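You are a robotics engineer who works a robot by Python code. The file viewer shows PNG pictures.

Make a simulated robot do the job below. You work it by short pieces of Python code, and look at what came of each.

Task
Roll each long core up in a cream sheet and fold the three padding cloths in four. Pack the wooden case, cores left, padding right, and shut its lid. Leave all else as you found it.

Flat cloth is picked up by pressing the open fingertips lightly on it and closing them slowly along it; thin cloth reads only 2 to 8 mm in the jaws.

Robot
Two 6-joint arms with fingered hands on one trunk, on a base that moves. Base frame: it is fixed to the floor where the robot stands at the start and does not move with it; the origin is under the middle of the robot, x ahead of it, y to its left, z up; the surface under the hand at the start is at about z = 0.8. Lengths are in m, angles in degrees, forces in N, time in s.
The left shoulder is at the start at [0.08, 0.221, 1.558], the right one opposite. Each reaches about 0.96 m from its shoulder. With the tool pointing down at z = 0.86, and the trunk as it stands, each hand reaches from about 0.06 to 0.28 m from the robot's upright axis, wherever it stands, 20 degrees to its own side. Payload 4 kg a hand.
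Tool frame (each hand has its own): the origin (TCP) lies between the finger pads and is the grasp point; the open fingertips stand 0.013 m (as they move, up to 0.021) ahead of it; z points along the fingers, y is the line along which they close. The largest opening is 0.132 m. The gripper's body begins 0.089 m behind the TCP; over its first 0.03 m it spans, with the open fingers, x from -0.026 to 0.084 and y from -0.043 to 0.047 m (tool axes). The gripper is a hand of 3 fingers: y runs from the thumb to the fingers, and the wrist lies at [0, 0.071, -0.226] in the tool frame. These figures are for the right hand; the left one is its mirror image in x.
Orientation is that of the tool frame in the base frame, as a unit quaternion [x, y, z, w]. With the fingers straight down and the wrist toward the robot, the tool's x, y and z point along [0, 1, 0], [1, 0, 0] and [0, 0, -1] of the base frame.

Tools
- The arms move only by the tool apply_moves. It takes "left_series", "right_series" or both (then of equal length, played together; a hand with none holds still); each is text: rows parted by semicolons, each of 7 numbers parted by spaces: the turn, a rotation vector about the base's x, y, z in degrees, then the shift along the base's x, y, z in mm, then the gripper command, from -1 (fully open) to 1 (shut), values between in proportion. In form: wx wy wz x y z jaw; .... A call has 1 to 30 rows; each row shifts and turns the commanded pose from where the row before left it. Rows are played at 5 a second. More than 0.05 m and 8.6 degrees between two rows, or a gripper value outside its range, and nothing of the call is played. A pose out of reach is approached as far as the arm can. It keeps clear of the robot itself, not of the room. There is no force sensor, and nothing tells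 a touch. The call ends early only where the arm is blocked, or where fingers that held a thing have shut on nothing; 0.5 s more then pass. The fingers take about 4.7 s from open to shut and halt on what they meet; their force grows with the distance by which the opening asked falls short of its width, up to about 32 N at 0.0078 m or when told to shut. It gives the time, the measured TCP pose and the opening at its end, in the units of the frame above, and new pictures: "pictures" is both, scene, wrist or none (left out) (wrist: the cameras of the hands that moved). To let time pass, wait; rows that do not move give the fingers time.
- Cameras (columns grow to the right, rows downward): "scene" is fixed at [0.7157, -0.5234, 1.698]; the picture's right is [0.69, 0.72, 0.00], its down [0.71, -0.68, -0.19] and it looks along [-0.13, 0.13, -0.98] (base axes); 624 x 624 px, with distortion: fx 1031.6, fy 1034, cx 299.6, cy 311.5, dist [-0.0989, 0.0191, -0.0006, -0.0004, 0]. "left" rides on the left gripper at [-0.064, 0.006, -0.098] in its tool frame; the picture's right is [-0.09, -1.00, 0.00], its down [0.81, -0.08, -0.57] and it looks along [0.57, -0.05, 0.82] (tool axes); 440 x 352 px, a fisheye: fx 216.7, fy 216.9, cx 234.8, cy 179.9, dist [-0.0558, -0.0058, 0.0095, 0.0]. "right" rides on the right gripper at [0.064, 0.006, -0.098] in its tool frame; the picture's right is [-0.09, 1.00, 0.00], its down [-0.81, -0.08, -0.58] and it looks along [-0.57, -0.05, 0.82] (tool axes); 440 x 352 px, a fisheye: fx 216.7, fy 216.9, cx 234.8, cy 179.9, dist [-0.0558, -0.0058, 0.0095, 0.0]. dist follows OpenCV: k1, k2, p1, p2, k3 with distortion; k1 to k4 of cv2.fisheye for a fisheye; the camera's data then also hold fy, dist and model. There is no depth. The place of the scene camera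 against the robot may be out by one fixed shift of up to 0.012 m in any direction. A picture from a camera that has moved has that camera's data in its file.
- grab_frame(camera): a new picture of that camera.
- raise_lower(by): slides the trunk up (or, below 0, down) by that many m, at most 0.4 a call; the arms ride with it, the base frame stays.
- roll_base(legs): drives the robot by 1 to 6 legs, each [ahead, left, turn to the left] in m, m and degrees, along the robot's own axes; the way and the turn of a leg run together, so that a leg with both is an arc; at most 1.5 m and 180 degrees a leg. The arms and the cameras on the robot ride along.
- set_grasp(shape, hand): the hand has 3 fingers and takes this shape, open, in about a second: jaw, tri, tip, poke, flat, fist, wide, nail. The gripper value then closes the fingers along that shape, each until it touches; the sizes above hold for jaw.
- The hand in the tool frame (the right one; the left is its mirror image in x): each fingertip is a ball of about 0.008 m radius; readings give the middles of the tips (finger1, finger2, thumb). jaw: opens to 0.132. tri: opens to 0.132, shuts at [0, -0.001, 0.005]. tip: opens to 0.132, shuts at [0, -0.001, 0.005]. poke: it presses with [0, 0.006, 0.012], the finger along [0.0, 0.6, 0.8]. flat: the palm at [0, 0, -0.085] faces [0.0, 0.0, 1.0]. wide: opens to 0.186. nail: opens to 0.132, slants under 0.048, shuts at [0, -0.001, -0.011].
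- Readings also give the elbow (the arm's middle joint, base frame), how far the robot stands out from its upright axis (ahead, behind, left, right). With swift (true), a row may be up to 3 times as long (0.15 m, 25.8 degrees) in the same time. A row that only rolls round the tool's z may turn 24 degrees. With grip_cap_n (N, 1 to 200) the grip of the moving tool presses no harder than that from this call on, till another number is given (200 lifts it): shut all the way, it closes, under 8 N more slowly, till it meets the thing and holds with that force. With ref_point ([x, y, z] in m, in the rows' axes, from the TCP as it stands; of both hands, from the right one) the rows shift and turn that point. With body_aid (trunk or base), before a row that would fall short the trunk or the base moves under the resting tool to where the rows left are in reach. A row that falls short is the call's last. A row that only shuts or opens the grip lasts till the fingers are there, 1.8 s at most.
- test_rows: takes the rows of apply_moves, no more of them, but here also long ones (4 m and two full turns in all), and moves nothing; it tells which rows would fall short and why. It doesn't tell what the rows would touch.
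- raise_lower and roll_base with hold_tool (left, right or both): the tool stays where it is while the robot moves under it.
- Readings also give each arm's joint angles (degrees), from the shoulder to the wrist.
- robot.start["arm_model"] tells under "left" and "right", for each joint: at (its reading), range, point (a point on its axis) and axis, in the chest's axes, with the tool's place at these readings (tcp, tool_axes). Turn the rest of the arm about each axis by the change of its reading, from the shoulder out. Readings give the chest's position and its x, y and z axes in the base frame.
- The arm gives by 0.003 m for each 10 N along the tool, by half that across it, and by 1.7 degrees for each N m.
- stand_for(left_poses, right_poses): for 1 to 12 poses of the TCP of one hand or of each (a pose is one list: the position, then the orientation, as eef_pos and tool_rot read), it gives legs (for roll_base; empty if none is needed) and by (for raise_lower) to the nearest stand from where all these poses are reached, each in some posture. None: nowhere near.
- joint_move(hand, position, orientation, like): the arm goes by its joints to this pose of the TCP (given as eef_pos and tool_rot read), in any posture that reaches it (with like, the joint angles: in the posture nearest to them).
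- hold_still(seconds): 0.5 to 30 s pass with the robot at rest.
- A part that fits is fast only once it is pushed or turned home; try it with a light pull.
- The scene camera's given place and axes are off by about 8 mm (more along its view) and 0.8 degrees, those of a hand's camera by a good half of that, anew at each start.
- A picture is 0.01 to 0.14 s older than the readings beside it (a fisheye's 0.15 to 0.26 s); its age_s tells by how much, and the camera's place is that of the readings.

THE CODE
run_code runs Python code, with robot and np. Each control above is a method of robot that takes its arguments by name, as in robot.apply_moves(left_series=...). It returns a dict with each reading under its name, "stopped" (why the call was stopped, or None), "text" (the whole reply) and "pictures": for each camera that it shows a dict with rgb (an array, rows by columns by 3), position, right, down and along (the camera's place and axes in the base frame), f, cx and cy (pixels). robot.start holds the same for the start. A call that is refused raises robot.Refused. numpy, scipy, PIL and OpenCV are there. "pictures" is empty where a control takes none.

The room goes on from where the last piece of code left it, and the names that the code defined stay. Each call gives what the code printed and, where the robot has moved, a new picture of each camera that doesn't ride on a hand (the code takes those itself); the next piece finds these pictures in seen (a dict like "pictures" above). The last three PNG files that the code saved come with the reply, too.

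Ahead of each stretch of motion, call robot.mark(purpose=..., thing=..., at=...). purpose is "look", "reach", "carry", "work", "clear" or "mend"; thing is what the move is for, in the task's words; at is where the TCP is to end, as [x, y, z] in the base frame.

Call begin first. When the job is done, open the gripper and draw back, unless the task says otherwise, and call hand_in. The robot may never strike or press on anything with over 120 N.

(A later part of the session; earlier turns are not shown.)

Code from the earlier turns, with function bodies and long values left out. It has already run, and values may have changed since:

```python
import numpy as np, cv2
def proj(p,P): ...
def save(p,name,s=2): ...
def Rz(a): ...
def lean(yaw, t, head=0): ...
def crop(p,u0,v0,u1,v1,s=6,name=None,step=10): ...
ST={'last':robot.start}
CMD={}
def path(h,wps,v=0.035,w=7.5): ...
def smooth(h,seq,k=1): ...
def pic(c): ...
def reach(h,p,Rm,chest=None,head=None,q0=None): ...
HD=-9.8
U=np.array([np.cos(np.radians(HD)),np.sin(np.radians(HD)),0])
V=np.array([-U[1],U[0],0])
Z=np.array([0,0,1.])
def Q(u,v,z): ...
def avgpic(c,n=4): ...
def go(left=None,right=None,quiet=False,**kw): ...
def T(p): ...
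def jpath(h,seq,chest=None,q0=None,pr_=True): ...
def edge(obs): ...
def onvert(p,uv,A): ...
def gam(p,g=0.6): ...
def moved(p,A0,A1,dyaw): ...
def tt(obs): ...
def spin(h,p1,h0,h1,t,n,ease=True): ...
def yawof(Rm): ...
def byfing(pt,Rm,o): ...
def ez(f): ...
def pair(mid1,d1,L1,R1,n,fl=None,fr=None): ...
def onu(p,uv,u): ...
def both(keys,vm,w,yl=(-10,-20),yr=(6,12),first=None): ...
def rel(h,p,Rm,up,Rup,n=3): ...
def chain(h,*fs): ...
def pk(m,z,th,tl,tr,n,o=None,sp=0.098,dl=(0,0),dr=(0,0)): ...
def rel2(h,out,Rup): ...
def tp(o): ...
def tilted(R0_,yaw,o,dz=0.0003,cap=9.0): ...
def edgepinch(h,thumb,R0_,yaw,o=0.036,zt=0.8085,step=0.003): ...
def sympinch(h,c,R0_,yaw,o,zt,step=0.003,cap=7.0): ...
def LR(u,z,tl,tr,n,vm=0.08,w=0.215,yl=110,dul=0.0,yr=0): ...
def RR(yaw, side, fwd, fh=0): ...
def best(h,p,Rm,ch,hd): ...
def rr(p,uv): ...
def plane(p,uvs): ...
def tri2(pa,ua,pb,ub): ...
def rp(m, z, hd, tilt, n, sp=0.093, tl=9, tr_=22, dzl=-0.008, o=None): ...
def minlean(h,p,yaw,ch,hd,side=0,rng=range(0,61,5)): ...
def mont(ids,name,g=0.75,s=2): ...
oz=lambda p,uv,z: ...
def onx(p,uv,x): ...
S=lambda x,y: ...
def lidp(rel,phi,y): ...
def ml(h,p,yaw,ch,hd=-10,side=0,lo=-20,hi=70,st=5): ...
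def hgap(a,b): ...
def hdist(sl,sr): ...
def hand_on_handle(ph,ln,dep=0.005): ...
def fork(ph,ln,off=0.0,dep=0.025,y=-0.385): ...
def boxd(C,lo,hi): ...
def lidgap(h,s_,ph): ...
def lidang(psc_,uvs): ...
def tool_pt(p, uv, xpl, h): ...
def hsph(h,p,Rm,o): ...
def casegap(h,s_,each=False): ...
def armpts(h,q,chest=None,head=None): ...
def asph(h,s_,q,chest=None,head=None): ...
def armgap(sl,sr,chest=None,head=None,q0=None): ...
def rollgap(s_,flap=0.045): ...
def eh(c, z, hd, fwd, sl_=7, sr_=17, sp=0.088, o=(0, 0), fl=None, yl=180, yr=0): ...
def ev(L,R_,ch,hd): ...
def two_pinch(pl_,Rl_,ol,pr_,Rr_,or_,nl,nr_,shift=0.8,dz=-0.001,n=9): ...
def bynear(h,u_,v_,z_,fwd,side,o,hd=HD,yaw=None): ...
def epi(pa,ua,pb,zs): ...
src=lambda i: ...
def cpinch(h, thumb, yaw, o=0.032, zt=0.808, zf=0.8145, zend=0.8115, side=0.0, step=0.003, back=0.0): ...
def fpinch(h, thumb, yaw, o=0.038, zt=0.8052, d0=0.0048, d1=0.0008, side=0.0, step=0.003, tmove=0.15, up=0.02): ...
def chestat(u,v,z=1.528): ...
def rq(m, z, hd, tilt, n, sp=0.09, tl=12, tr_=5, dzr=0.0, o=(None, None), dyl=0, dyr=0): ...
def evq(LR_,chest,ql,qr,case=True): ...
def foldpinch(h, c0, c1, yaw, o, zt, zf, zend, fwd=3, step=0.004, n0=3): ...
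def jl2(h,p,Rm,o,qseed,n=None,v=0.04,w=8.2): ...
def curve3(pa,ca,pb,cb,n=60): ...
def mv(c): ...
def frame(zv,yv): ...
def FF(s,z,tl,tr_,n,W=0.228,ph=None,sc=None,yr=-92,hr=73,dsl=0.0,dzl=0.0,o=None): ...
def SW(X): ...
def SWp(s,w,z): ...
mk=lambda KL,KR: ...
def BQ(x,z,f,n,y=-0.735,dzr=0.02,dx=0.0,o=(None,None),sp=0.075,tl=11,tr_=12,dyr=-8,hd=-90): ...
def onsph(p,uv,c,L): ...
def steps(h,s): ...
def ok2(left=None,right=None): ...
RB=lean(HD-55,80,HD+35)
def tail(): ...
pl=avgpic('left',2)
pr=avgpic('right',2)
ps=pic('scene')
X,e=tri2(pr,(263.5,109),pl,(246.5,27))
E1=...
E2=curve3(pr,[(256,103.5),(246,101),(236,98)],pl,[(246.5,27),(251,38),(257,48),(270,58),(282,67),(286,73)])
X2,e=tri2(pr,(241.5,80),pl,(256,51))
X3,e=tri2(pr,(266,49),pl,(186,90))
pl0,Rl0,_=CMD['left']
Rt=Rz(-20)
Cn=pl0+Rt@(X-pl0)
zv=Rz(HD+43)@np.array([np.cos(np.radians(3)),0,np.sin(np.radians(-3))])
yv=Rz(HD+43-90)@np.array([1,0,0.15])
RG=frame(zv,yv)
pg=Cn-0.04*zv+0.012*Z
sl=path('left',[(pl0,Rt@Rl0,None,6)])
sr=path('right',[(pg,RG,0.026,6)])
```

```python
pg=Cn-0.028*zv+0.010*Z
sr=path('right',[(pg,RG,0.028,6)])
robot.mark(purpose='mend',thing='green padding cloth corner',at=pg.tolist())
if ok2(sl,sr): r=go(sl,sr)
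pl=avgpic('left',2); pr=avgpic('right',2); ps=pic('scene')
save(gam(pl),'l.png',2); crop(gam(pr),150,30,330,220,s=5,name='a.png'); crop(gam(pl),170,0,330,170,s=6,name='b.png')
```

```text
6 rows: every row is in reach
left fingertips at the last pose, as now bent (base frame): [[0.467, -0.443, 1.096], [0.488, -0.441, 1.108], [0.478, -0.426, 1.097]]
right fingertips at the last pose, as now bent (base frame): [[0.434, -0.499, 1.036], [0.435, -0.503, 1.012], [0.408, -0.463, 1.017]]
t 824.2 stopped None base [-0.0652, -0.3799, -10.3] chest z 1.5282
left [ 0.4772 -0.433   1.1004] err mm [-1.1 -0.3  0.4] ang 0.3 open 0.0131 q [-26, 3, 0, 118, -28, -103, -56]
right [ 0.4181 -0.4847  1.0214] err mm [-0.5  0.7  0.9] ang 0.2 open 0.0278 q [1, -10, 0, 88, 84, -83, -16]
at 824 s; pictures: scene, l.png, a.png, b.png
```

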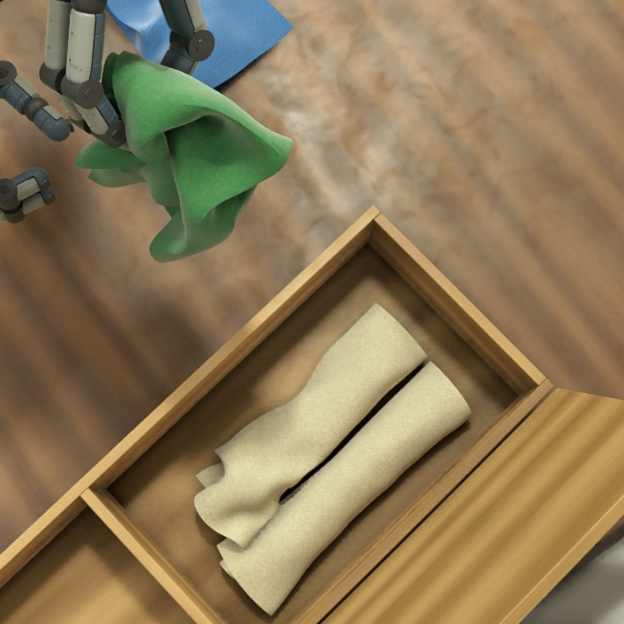

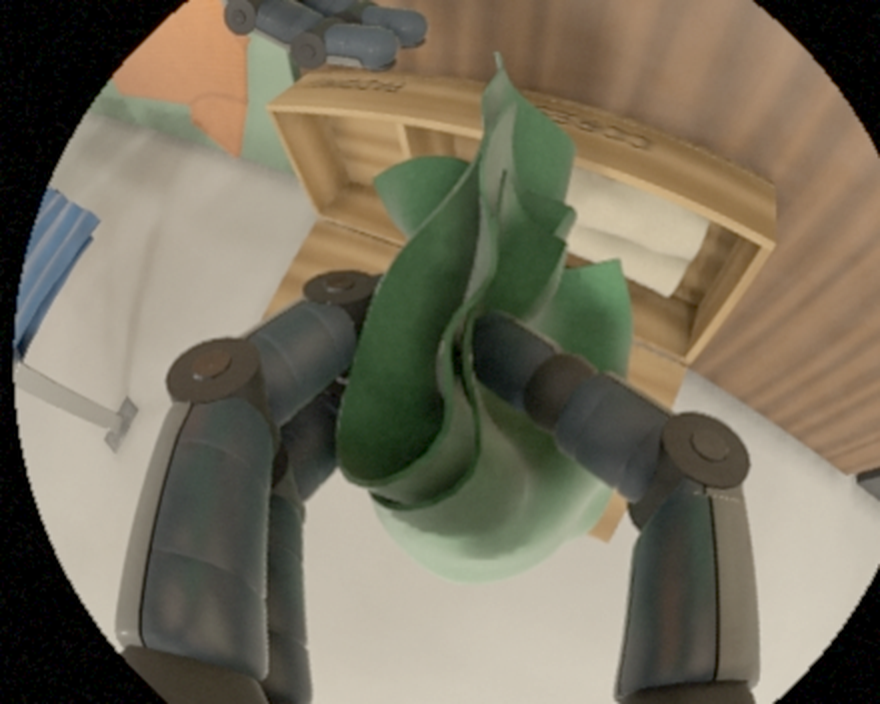

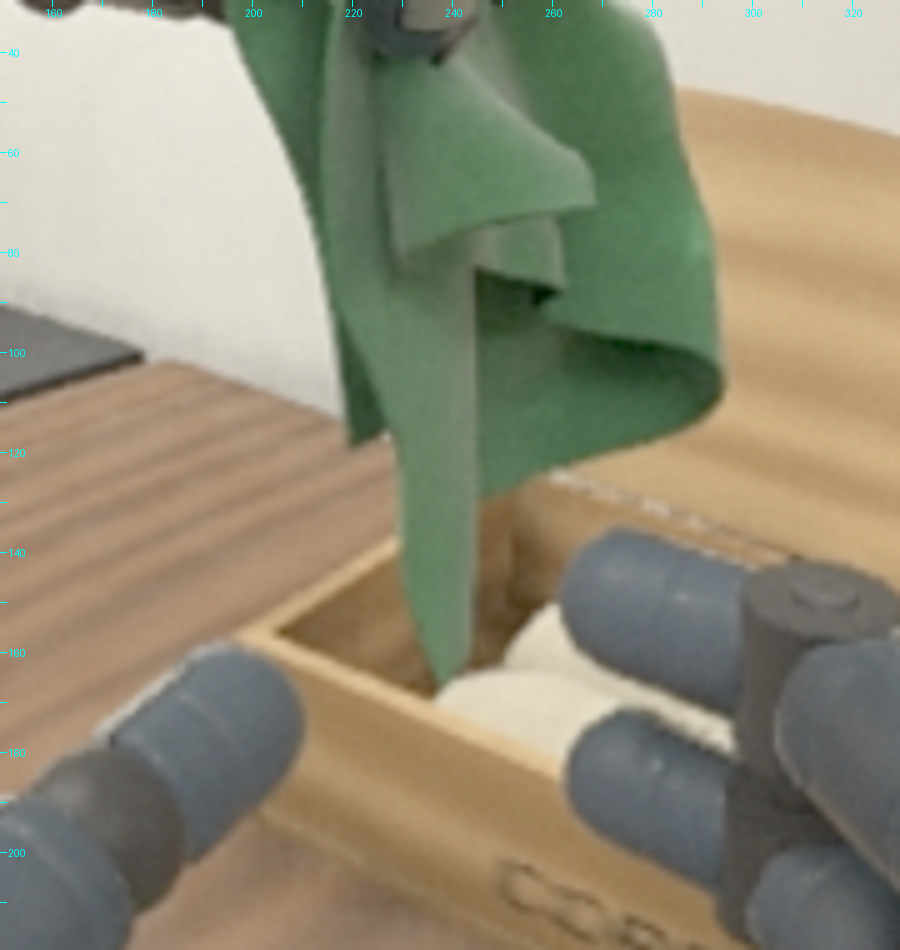

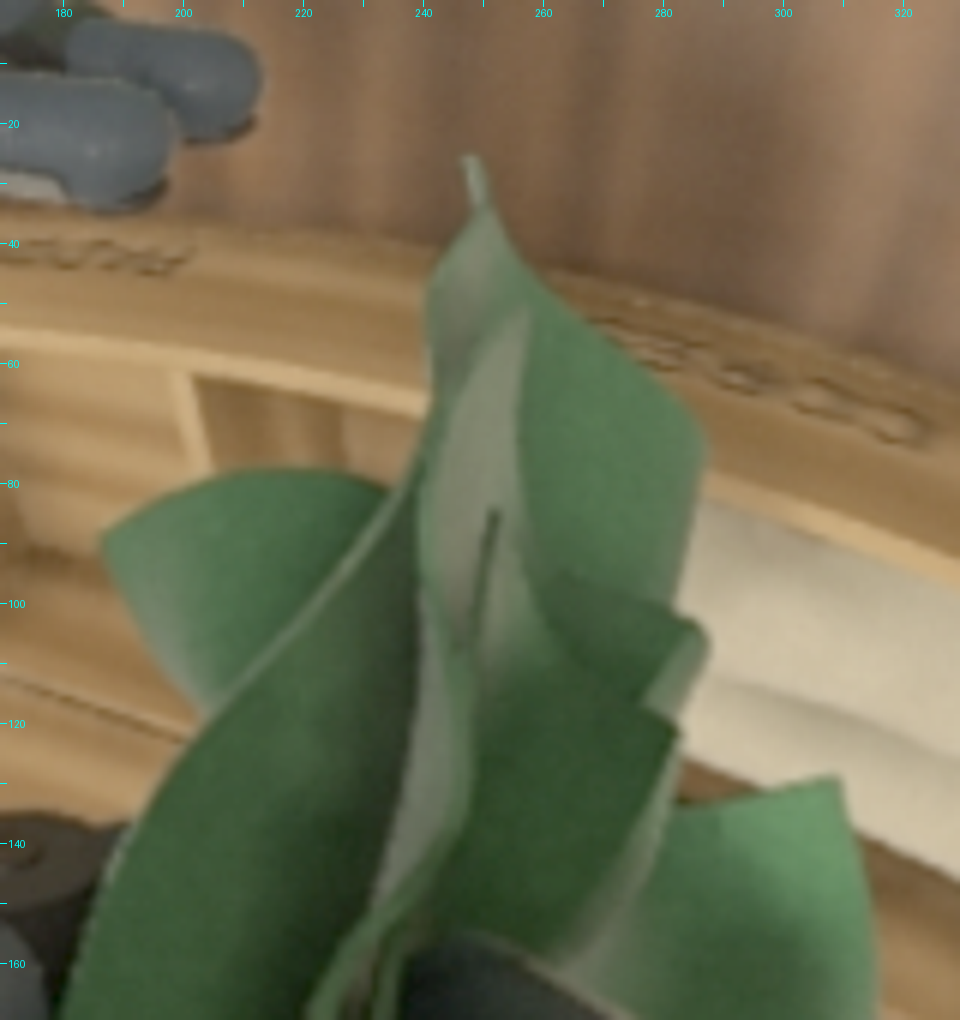

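```python
def TF(h,X): p,Rm,_=CMD[h]; return ((np.atleast_2d(X)-p)@Rm).round(4)
X,e=tri2(pr,(239,167),pl,(248,25)); print('corner',T(X).round(3),e,TF('right',X))
E1=curve3(pr,[(243,155),(244,140),(244,120),(244,100)],pl,[(248,25),(249,34),(241,47),(241,60),(241,70),(237,78)]); print(TF('right',E1))
E2=curve3(pr,[(234,160),(231,150),(229,135)],pl,[(248,25),(252,37),(259,48),(272,58),(283,67),(287,74)]); print(TF('right',E2))
```

```text
corner [ 0.516 -0.389  1.007] 0.0030262634157575295 [[-0.0123 -0.0007  0.0277]]
[243. 155.] [246.  39.] [ 0.524 -0.386  1.012] 0.0
[244. 140.] [241.  48.] [ 0.526 -0.384  1.023] 0.0001
[244. 120.] [241.  65.] [ 0.533 -0.378  1.034] 0.0
[244. 100.] [237.  78.] [ 0.534 -0.374  1.047] 0.0017
[[-0.0069  0.0039  0.0358]
 [ 0.0034  0.0054  0.0381]
 [ 0.0148  0.0066  0.0465]
 [ 0.0279  0.0071  0.0496]]
[234. 160.] [250.  32.] [ 0.517 -0.385  1.01 ] 0.0
[231. 150.] [252.  38.] [ 0.519 -0.38   1.016] 0.0
[229. 135.] [287.  74.] [ 0.545 -0.352  1.007] 0.0017
[[-0.0081 -0.0024  0.0321]
 [-0.0023 -0.0039  0.0358]
 [-0.0083 -0.0076  0.075 ]]
at 824 s; pictures: none, as the robot has not moved
```

```python
p0,R0_,_=CMD['right']; pg=p0+R0_@np.array([0.002,0.001,0.050])
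sr=path('right',[(pg,None,0.024,4),(None,None,0.0,5),(None,None,None,2)])
robot.mark(purpose='mend',thing='green padding cloth corner',at=pg.tolist())
if ok2(None,sr): r=go(None,sr)
pl=avgpic('left',2); pr=avgpic('right',2)
save(gam(pl),'l.png',2); save(gam(pr),'r.png',2)
```

```text
11 rows: every row is in reach
right fingertips at the last pose, as now bent (base frame): [[0.476, -0.472, 1.035], [0.477, -0.475, 1.012], [0.451, -0.437, 1.017]]
t 828.5 stopped None base [-0.0653, -0.3799, -10.3] chest z 1.5282
left [ 0.4776 -0.4327  1.0999] err mm [-0.7  0.  -0.1] ang 0.4 open 0.0131 q [-26, 3, 0, 118, -28, -103, -56]
right [ 0.4603 -0.4573  1.0211] err mm [-0.5  1.2  1.1] ang 0.2 open 0.0 q [-5, -5, 0, 83, 85, -77, -15]
at 831 s; pictures: scene, l.png, r.png
```

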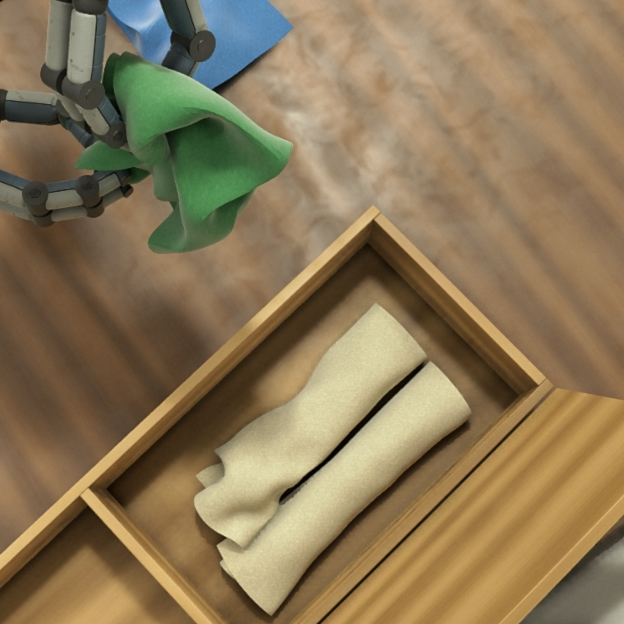

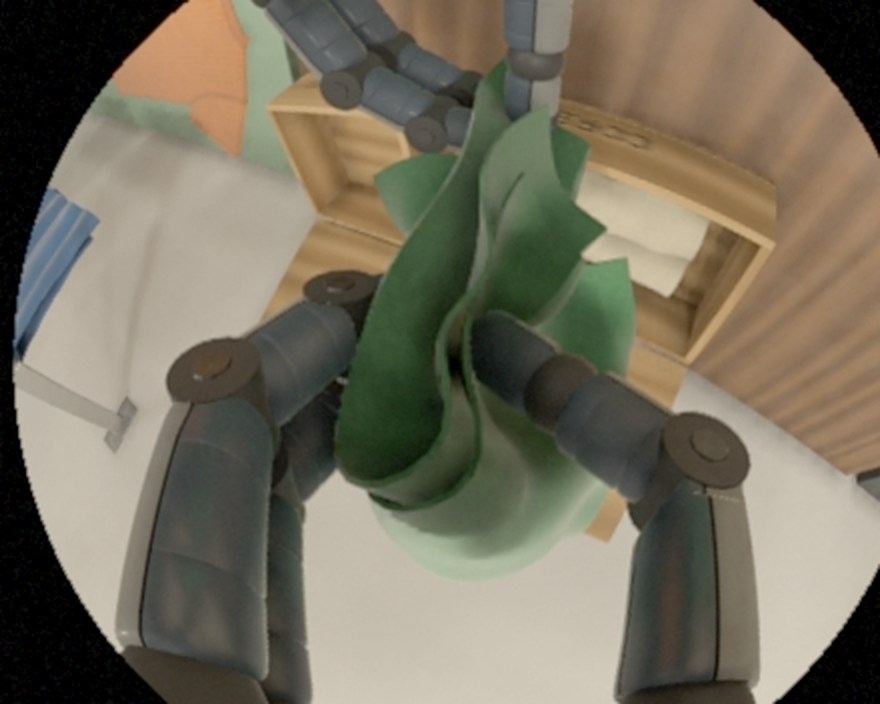

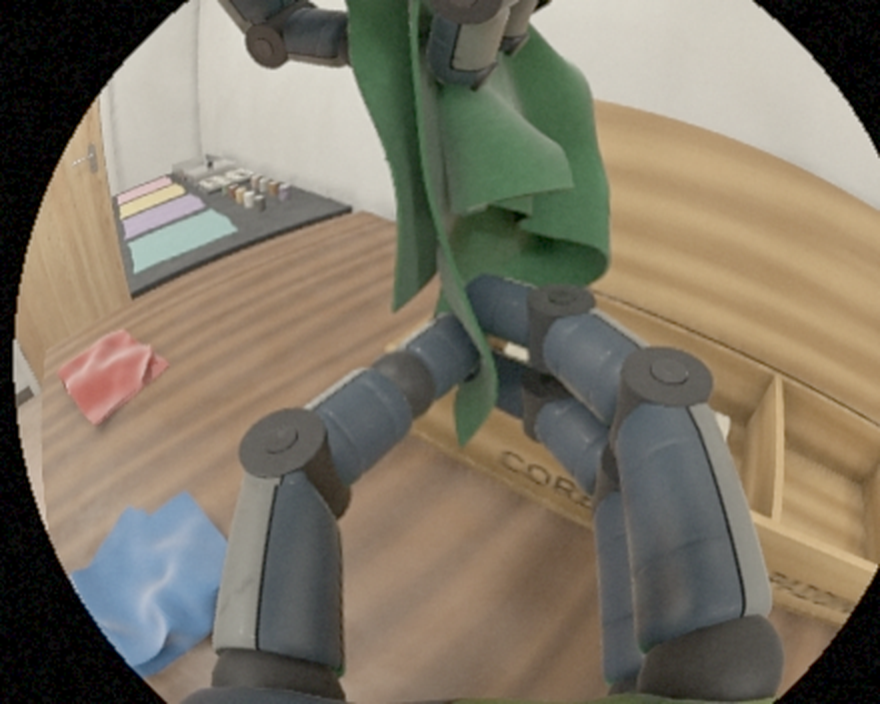

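```python
qr=ST['last']['right_joint angles']
for nm,Rm in [('top43 60',lean(HD-47,60,HD+43)),('top43 50',lean(HD-47,50,HD+43)),('y0 50@35',lean(HD,50,HD+35)),('y35 55@35',lean(HD+35,55,HD+35)),('y20 55@45',lean(HD+20,55,HD+45)),('y45 60@45',lean(HD+45,60,HD+45)),('y-48 50@20',lean(HD-48,50,HD+20)),('y-48 55@-10',lean(HD-48,55,HD-10))]:
    for p in [Q(0.50,-0.42,1.22),Q(0.55,-0.45,1.22)]:
        q,e=reach('right',p,Rm,q0=qr); print(nm,T(p).round(2),np.round(q).astype(int).tolist(),round(e,4),(Rm[:,0]@U).round(2),(Rm[:,0]@V).round(2),Rm[2,0].round(2))
print(robot.start['arm_model']['right'].keys() if isinstance(robot.start['arm_model']['right'],dict) else '')
am=robot.start['arm_model']['right']; print([j['range'] for j in am['joints']] if 'joints' in am else am)
```

```text
top43 60 [ 0.5  -0.42  1.22] [0, 0, 0, 128, 71, -102, 57] 0.0 0.37 0.34 0.87
top43 60 [ 0.55 -0.45  1.22] [5, 7, 0, 119, 73, -105, 54] 0.0 0.37 0.34 0.87
top43 50 [ 0.5  -0.42  1.22] [-2, 5, 0, 128, 67, -109, 68] 0.0 0.47 0.44 0.77
top43 50 [ 0.55 -0.45  1.22] [2, 12, 0, 119, 69, -111, 64] 0.0 0.47 0.44 0.77
y0 50@35 [ 0.5  -0.42  1.22] [-11, 10, 0, 133, 36, -115, 28] 0.1115 -0.17 0.88 0.44
y0 50@35 [ 0.55 -0.45  1.22] [-5, 15, 0, 125, 37, -115, 22] 0.1119 -0.17 0.88 0.44
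y35 55@35 [ 0.5  -0.42  1.22] [-18, 7, 0, 136, 6, -115, -13] 0.0909 -0.57 0.82 0.0
y35 55@35 [ 0.55 -0.45  1.22] [-11, 12, 0, 129, 8, -115, -19] 0.0787 -0.57 0.82 0.0
y20 55@45 [ 0.5  -0.42  1.22] [-9, 9, 0, 132, 32, -115, 4] 0.114 -0.47 0.81 0.35
y20 55@45 [ 0.55 -0.45  1.22] [-3, 15, 0, 124, 32, -115, -1] 0.1113 -0.47 0.81 0.35
y45 60@45 [ 0.5  -0.42  1.22] [-13, 5, 0, 135, 13, -115, -24] 0.0478 -0.71 0.71 0.0
y45 60@45 [ 0.55 -0.45  1.22] [-6, 10, 0, 127, 15, -115, -29] 0.0411 -0.71 0.71 0.0
y-48 50@20 [ 0.5  -0.42  1.22] [-13, 2, 0, 136, 42, -106, 68] 0.0 0.43 0.56 0.71
y-48 50@20 [ 0.55 -0.45  1.22] [-6, 8, 0, 129, 46, -108, 63] 0.0 0.43 0.56 0.71
y-48 55@-10 [ 0.5  -0.42  1.22] [-32, 4, 0, 136, 4, -109, 71] 0.0 0.48 0.71 0.5
y-48 55@-10 [ 0.55 -0.45  1.22] [-23, 8, 0, 131, 9, -108, 65] 0.0 0.48 0.71 0.5
dict_keys(['at', 'range', 'point', 'axis', 'slides', 'tcp', 'tool_axes'])
{'at': [-0.15, 38.29, 0.0, 38.36, 0.03, -116.44, 0.16], 'range': [[-107.0, 107.0], [-66.0, 124.0], [0.0, 0.0], [2.0, 147.0], [-164.0, 164.0], [-115.0, 115.0], [-172.0, 172.0]], 'point': [[0.0718, -0.2172, 0.1044], [0.0723, -0.2174, 0.0008], [0.1425, -0.2174, -0.0872], [0.3358, -0.2173, -0.2687], [0.4338, -0.2172, -0.3304], [0.6604, -0.2167, -0.383], [0.6158, -0.2169, -0.437]], 'axis': [[0.0049, -0.0022, -1.0], [0.0026, -1.0, 0.0022], [0.0, 0.0, 0.0], [0.0026, -1.0, 0.0022], [0.9741, 0.0021, -0.226], [0.0025, -1.0, 0.0016], [-0.6361, -0.0029, -0.7716]], 'slides': [False, False, False, False, False, False, False], 'tcp': [0.5916, -0.2175, -0.6092], 'tool_axes': [[-0.0003, 1.0, -0.0034], [1.0, 0.0003, 0.0087], [0.0087, -0.0034, -1.0]]}
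at 831 s; pictures: none, as the robot has not moved
```

```python
pl0,Rl0,_=CMD['left']; pr0,Rr0,_=CMD['right']
RH=lean(HD-40,58,HD+10); pH=Q(0.50,-0.43,1.22)
RLv=lean(HD-40+90,78,HD-40); pLv=Q(0.41,-0.285,0.99)
sr=smooth('right',path('right',[(Q(0.505,-0.395,1.06),lean(HD-47,80,HD+40),None,4),(Q(0.50,-0.40,1.08),lean(HD-47,74,HD+36),None,5),(Q(0.495,-0.43,1.14),lean(HD-44,66,HD+25),None,5),(pH,RH,None,6)]),1)
def t2(): return jl2('left',pLv,RLv,0.03,[-10,-20,0,105,-80,-85,0])
sl=chain('left',lambda:path('left',[(Q(0.555,-0.335,1.08),None,None,3),(None,None,0.055,6),(Q(0.555,-0.335,1.08)-0.05*Rl0[:,2]+0.02*V,None,0.06,3)]),t2)
print(len(sl),len(sr),ok2(sl,sr)); print(armgap(sl,sr)); _=jpath('left',sl[::2]); _=jpath('right',sr[::3])
```

```text
32 rows: every row is in reach
left fingertips at the last pose, as now bent (base frame): [[0.366, -0.348, 1.002], [0.362, -0.345, 0.978], [0.349, -0.356, 0.99]]
right fingertips at the last pose, as now bent (base frame): [[0.43, -0.504, 1.228], [0.42, -0.519, 1.212], [0.421, -0.503, 1.214]]
32 20 True
[0.036 0.032 0.035 0.034 0.032 0.029 0.027 0.024 0.022 0.033 0.047 0.062
 0.062 0.068 0.077 0.087 0.1   0.117 0.134 0.153 0.162 0.171 0.177 0.181
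 0.184 0.187 0.191 0.196 0.201 0.208 0.216 0.225]
[ 0.548 -0.342  1.093] [-25, 4, 0, 115, -27, -101, -56] 0.000
[ 0.555 -0.335  1.08 ] [-23, 4, 0, 113, -26, -98, -56] 0.000
[ 0.555 -0.335  1.08 ] [-23, 4, 0, 113, -26, -98, -56] 0.000
[ 0.555 -0.335  1.08 ] [-23, 4, 0, 113, -26, -98, -56] 0.000
[ 0.555 -0.335  1.08 ] [-23, 4, 0, 113, -26, -98, -56] 0.000
[ 0.537 -0.309  1.105] [-21, 1, 0, 121, -26, -102, -60] 0.000
[ 0.522 -0.298  1.099] [-17, -1, 0, 123, -20, -103, -60] 0.000
[ 0.508 -0.302  1.068] [-14, -3, 0, 120, -10, -103, -54] 0.000
[ 0.493 -0.305  1.041] [-10, -5, 0, 117, 1, -102, -49] 0.000
[ 0.477 -0.308  1.021] [-6, -7, 0, 114, 11, -101, -44] 0.000
[ 0.462 -0.311  1.006] [-2, -9, 0, 111, 21, -100, -38] 0.000
[ 0.448 -0.312  0.996] [2, -12, 0, 108, 32, -100, -33] 0.000
[ 0.436 -0.311  0.99 ] [6, -14, 0, 106, 42, -99, -28] 0.000
[ 0.427 -0.308  0.988] [10, -16, 0, 103, 52, -98, -22] 0.000
[ 0.419 -0.301  0.988] [13, -18, 0, 100, 63, -98, -17] 0.000
[ 0.413 -0.291  0.989] [17, -20, 0, 97, 73, -97, -12] 0.000
[ 0.525 -0.379  1.03 ] [-4, -6, 0, 86, 84, -78, -11] 0.000
[ 0.506 -0.394  1.059] [-2, -11, 0, 98, 81, -78, 4] 0.000
[ 0.502 -0.398  1.072] [-3, -13, 0, 105, 75, -77, 11] 0.000
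[ 0.499 -0.406  1.092] [-4, -14, 0, 113, 67, -77, 19] 0.000
[ 0.496 -0.424  1.128] [-6, -15, 0, 124, 55, -80, 31] 0.000
[ 0.497 -0.43   1.167] [-10, -12, 0, 133, 42, -87, 43] 0.000
[ 0.499 -0.43   1.207] [-16, -5, 0, 138, 30, -98, 54] 0.000
at 835 s; pictures: scene
```

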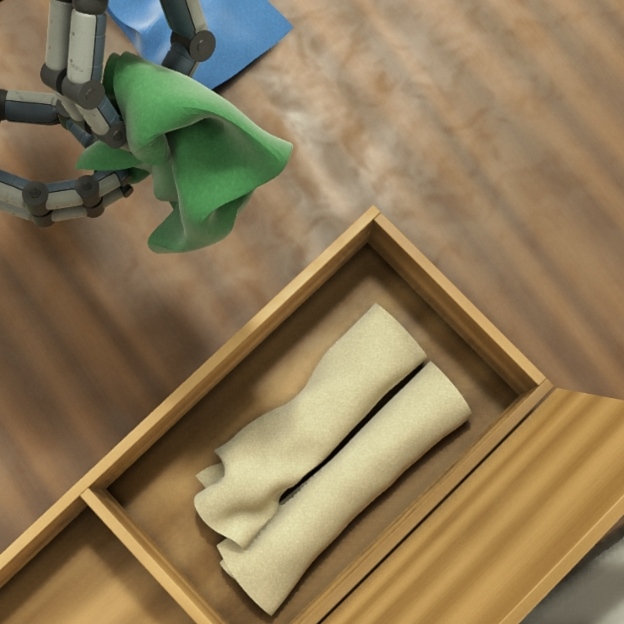

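```python
robot.mark(purpose='mend',thing='green padding cloth',at=pH.tolist())
r=go(sl,sr)
pl=avgpic('left',2); pr=avgpic('right',2); ps=pic('scene')
save(gam(pl),'l.png',2); save(gam(pr),'r.png',2)
```

```text
t 843.7 stopped None base [-0.0653, -0.3799, -10.3] chest z 1.5282
left [ 0.3539 -0.3512  0.9902] err mm [-1.6 -0.6  0.2] ang 0.6 open 0.0313 q [20, -22, 0, 96, 78, -98, -9]
right [ 0.4184 -0.5072  1.2206] err mm [-1.1  1.6  0.6] ang 0.2 open 0.0 q [-20, -3, 0, 140, 25, -103, 58]
at 845 s; pictures: scene, l.png, r.png
```

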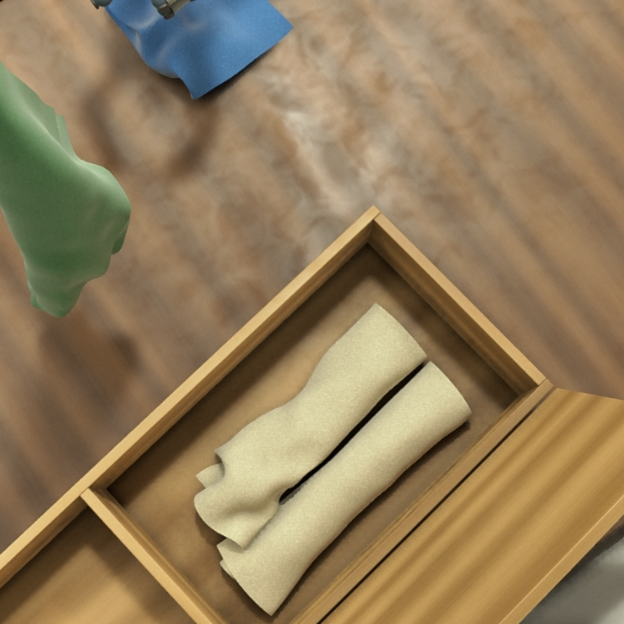

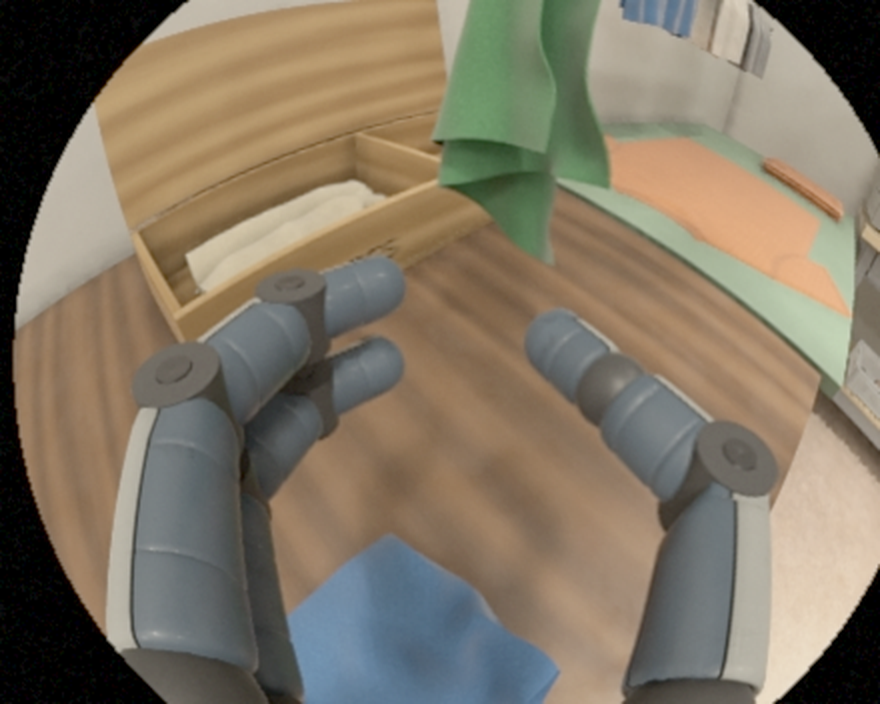

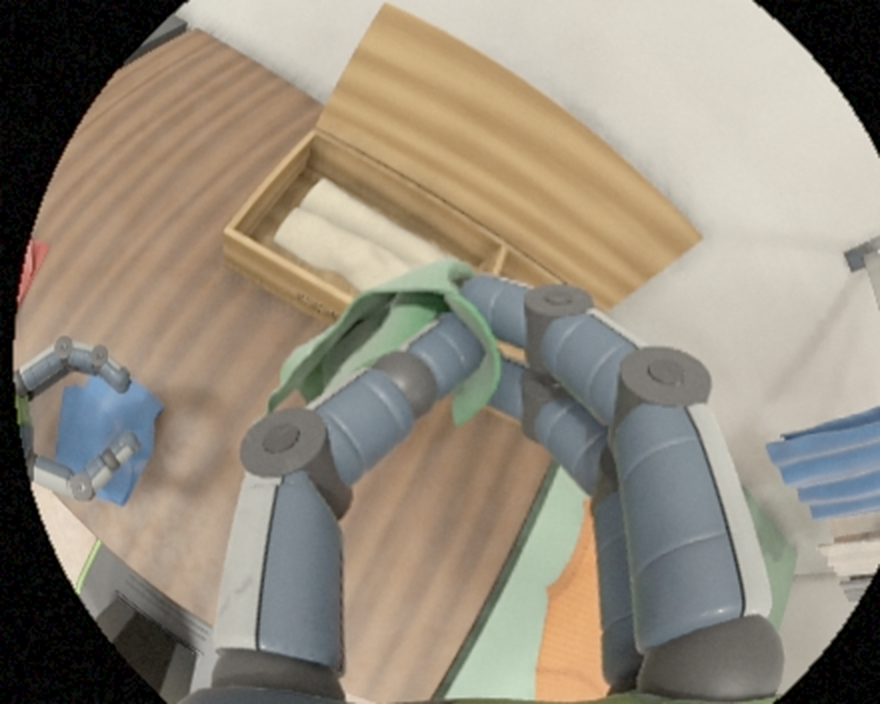

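```python
pl=avgpic('left',4); pr=avgpic('right',4)
crop(gam(pl),205,0,320,140,s=7,name='a.png'); crop(gam(pr),120,120,250,230,s=8,name='b.png'); crop(ps,0,50,140,330,s=4,name='c.png',step=20)
```

```text
at 845 s; pictures: a.png, b.png, c.png
```

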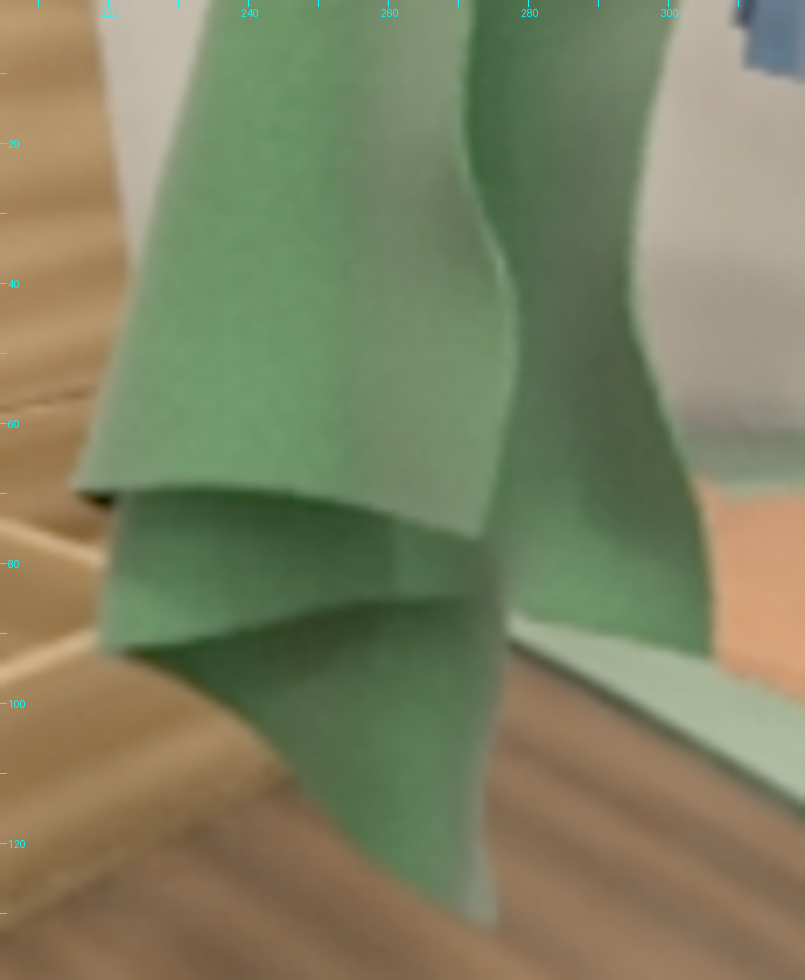

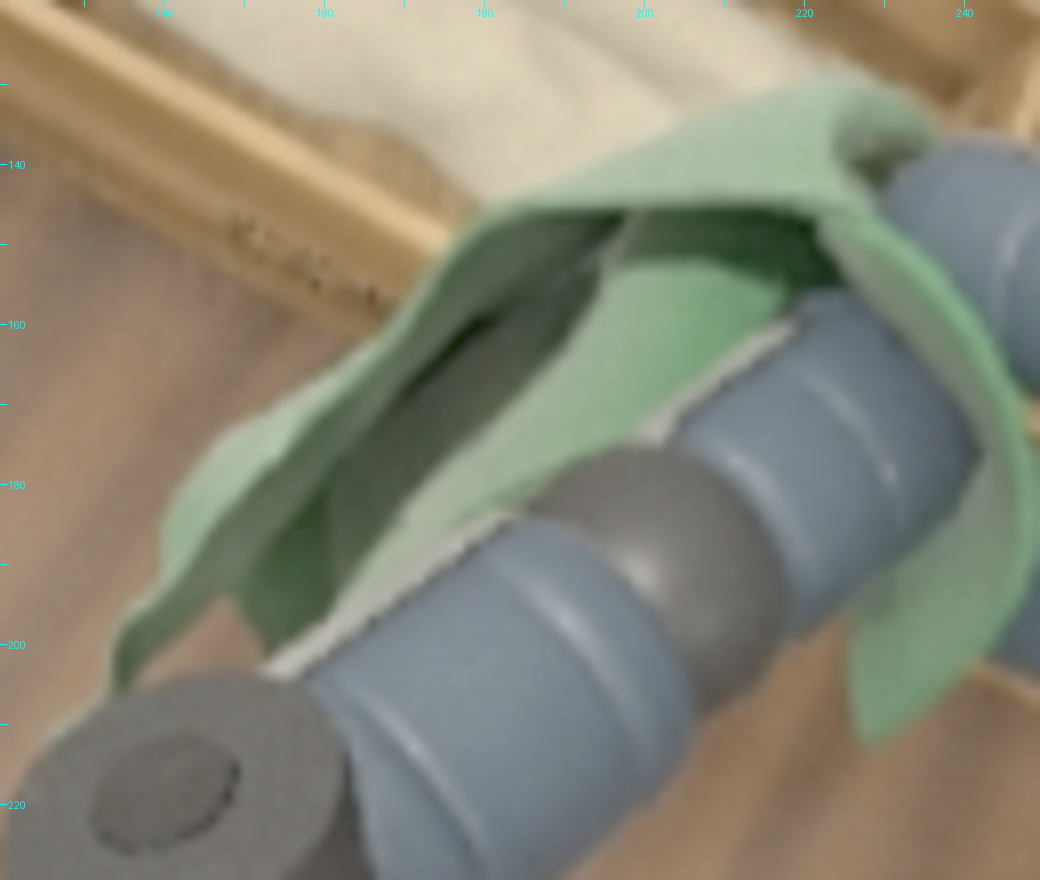

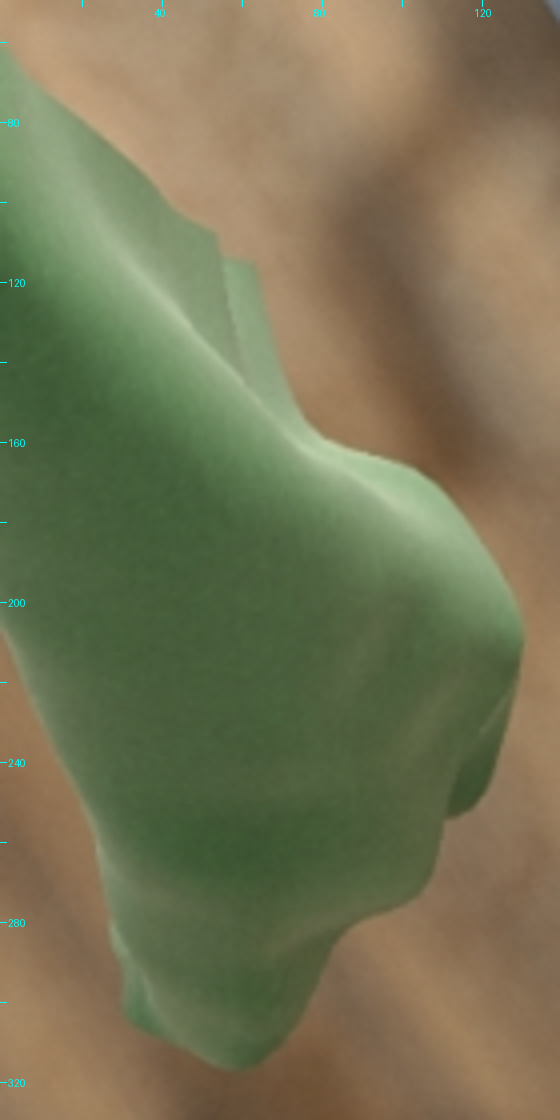

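```python
X,e=tri2(pl,(273.5,76.5),ps,(63.5,115)); print('corner',T(X).round(3),e,'in right',proj(pr,X),np.linalg.norm(X-CMD['right'][0]))
E2=curve3(pl,[(262,72.5),(250,69.5),(235,68.5),(222,69),(215,70)],ps,[(63.5,115),(68,138),(75,156),(90,163),(106,168),(120,187),(130,208)])
E1=curve3(pl,[(276,62),(278,48),(276,37),(272,26)],ps,[(63.5,115),(55,113),(54,107),(45,103),(38,95),(20,80)])
print(proj(pr,E2),proj(pr,E1))
```

```text
corner [ 0.472 -0.381  1.006] 0.0007956588024283892 in right [127.60677818 211.12793667] 0.22134653346759392
[262.   72.5] [ 70. 144.] [ 0.492 -0.388  1.002] 0.0
[250.   69.5] [ 84. 160.] [ 0.507 -0.386  1.   ] 0.0
[235.   68.5] [105. 168.] [ 0.519 -0.377  0.999] 0.0001
[222.  69.] [123. 193.] [ 0.54  -0.376  0.992] 0.0
[215.  70.] [130. 208.] [ 0.552 -0.376  0.988] 0.0028
[276.  62.] [ 56. 113.] [ 0.474 -0.385  1.02 ] 0.0
[278.  48.] [ 52. 106.] [ 0.475 -0.385  1.034] 0.0
[276.  37.] [ 52. 106.] [ 0.479 -0.385  1.044] 0.0001
[272.  26.] [ 53. 107.] [ 0.485 -0.384  1.054] 0.0
[[138.89153768 203.46794708]
 [143.63589457 194.80957512]
 [143.42686011 184.76789321]
 [150.3450477  175.24095821]
 [154.32348562 170.83446557]] [[130.76505852 209.96318618]
 [131.12072595 208.20175064]
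 [133.44831368 204.38671321]
 [136.06797482 198.97452675]]
at 845 s; pictures: none, as the robot has not moved
```

```python
hd=-17; RG=lean(HD+hd+90,80,HD+hd); zv=RG[:,2]
pg=X-0.026*zv+0.008*Z
sl=smooth('left',path('left',[(pg-0.03*zv+0.015*V,lean(HD-22+90,80,HD-22),0.028,4),(pg,RG,None,3)]),1)
print(armgap(sl,None)); _=jpath('left',sl[-1:]+[(pg+0.05*zv,RG,0)])
robot.mark(purpose='mend',thing='green padding cloth corner',at=pg.tolist())
if ok2(sl): 
    r=go(sl)
    pl=avgpic('left',3); pr=avgpic('right',2); ps=pic('scene')
    save(gam(pl),'l.png',2); crop(gam(pl),170,30,330,220,s=5,name='a.png'); crop(ps,0,0,160,220,s=5,name='c.png',step=20)
```

```text
[0.207 0.189 0.172 0.157 0.147 0.138 0.13 ]
[ 0.447 -0.374  1.019] [-24, -26, 0, 102, 96, -33, -6] 0.000
[ 0.494 -0.388  1.01 ] [-23, -18, 0, 96, 95, -34, -4] 0.000
7 rows: left hand would fall short: row 1 (row 1: the arm would meet the robot's body; short by 0.013 m and 3.0 degrees; another posture of the arm reaches the last pose; with body_aid the robot looks for a place from which the rows are in reach)
left fingertips at the last pose, as now bent (base frame): [[0.393, -0.427, 1.03], [0.389, -0.425, 1.006], [0.369, -0.468, 1.018]]
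at 845 s; pictures: scene
```

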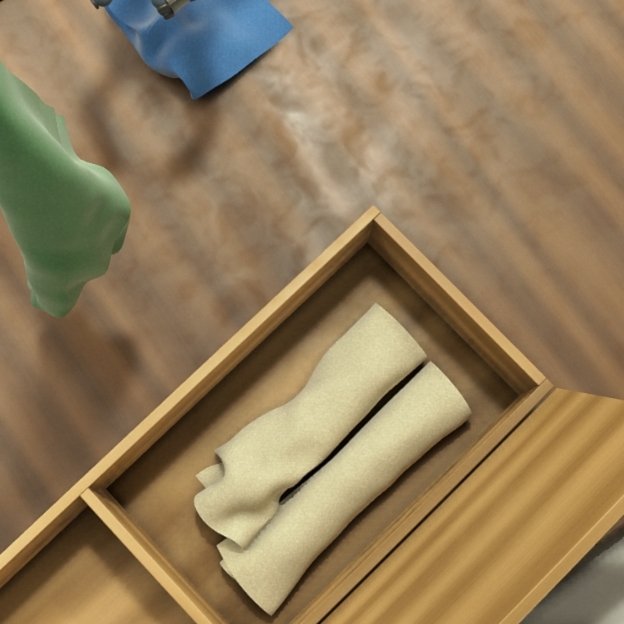

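```python
pr0,Rr0,_=CMD['right']; Rt=Rz(-15); pr1=Q(0.545,-0.44,1.22)
Xn=pr1+Rt@(X-pr0); print(T(Xn))
hd=-31; RG=lean(HD+hd+90,80,HD+hd); zv=RG[:,2]
pg=Xn-0.03*zv+0.008*Z
sl=smooth('left',path('left',[(Q(0.445,-0.305,0.995),lean(HD-38+90,78,HD-38),0.028,3),(pg,RG,None,5)]),1)
sr=path('right',[(pr1,Rt@Rr0,None,6)])
print(armgap(sl,sr)); _=jpath('left',sl+[(pg+0.05*zv,RG,0)]); _=jpath('right',sr[-1:])
robot.mark(purpose='mend',thing='green padding cloth corner',at=pg.tolist())
if ok2(sl,sr): 
    r=go(sl,sr)
    pl=avgpic('left',3); pr=avgpic('right',2); ps=pic('scene')
    save(gam(pl),'l.png',2); crop(gam(pl),170,30,330,220,s=5,name='a.png'); crop(ps,0,40,220,280,s=4,name='c.png',step=20)
```

```text
[ 0.53030256 -0.38538253  1.00600186]
[0.218 0.21  0.201 0.189 0.176 0.163 0.147 0.132]
[ 0.422 -0.292  0.992] [16, -20, 0, 95, 79, -93, -8] 0.000
[ 0.433 -0.298  0.993] [14, -19, 0, 95, 80, -90, -7] 0.000
[ 0.445 -0.307  0.996] [11, -18, 0, 95, 81, -87, -6] 0.000
[ 0.457 -0.318  1.   ] [7, -18, 0, 95, 82, -83, -5] 0.000
[ 0.469 -0.331  1.005] [4, -17, 0, 95, 84, -77, -3] 0.000
[ 0.481 -0.344  1.01 ] [0, -16, 0, 95, 85, -73, -3] 0.000
[ 0.493 -0.357  1.014] [-4, -15, 0, 94, 86, -68, -2] 0.000
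[ 0.505 -0.37   1.019] [-7, -14, 0, 94, 86, -63, -1] 0.000
[ 0.547 -0.396  1.011] [-11, -7, 0, 86, 87, -60, -2] 0.000
[ 0.545 -0.44   1.22 ] [-22, 3, 0, 133, 14, -97, 68] 0.000
8 rows: every row is in reach
left fingertips at the last pose, as now bent (base frame): [[0.454, -0.438, 1.03], [0.451, -0.435, 1.007], [0.421, -0.472, 1.019]]
right fingertips at the last pose, as now bent (base frame): [[0.473, -0.524, 1.228], [0.46, -0.535, 1.211], [0.464, -0.522, 1.216]]
t 846.7 stopped None base [-0.0653, -0.3799, -10.3] chest z 1.5282
left [ 0.434  -0.4509  1.019 ] err mm [-0.6 -0.2 -0.2] ang 0.2 open 0.0282 q [-7, -15, 0, 95, 86, -64, -1]
right [ 0.461  -0.525   1.2206] err mm [-1.2  1.3  0.6] ang 0.2 open 0.0 q [-24, 2, 0, 134, 13, -98, 69]
at 850 s; pictures: scene, l.png, a.png, c.png
```

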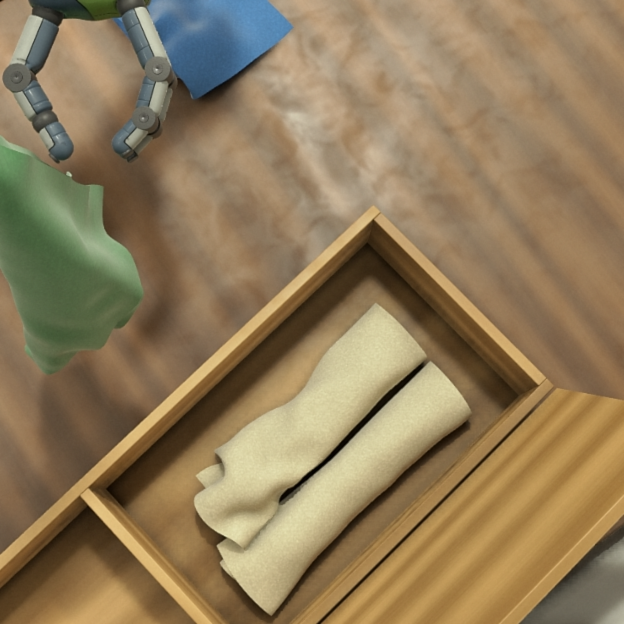

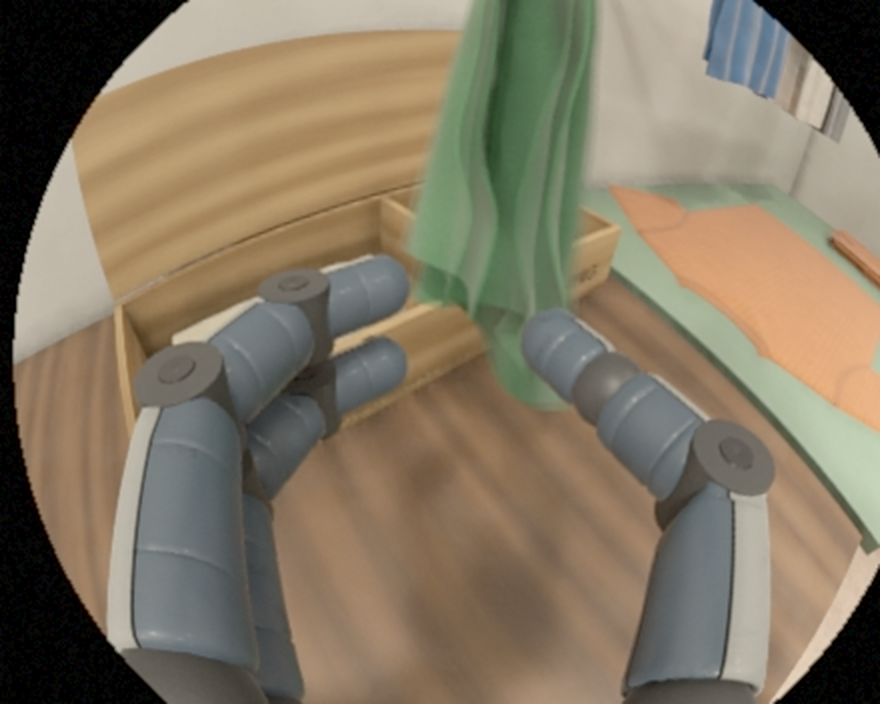

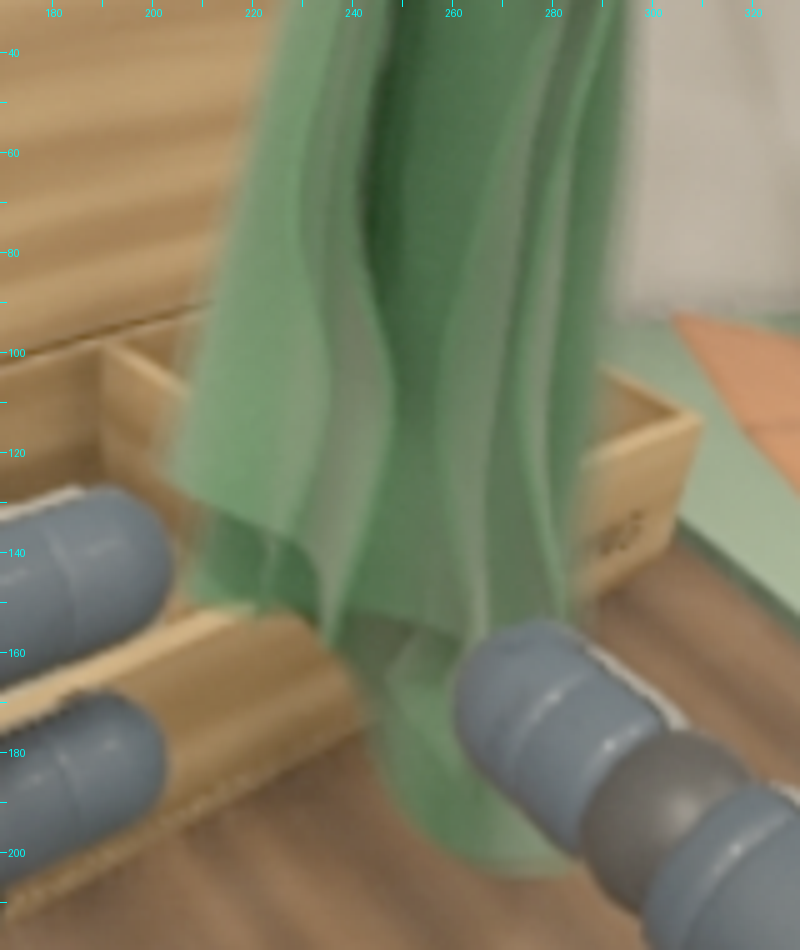

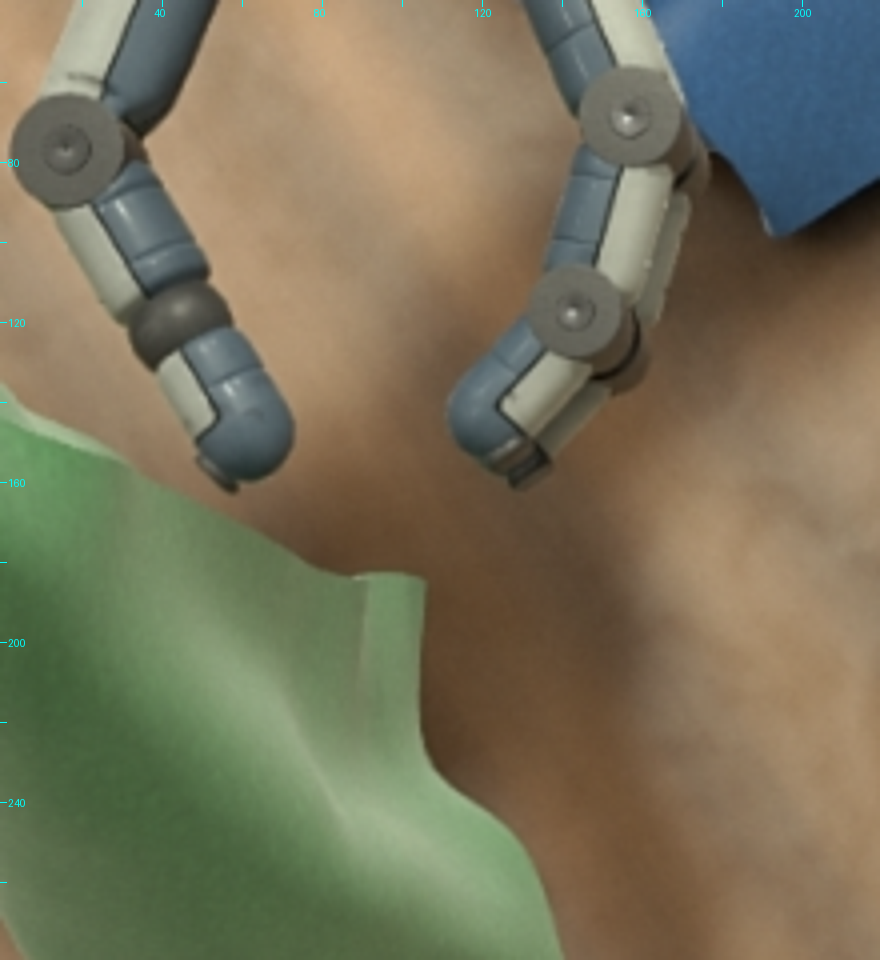

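```python
pl=avgpic('left',3); ps=pic('scene')
crop(gam(pl),170,30,330,220,s=5,name='a.png'); crop(ps,0,40,220,280,s=4,name='c.png',step=20)
```

```text
at 850 s; pictures: a.png, c.png
```

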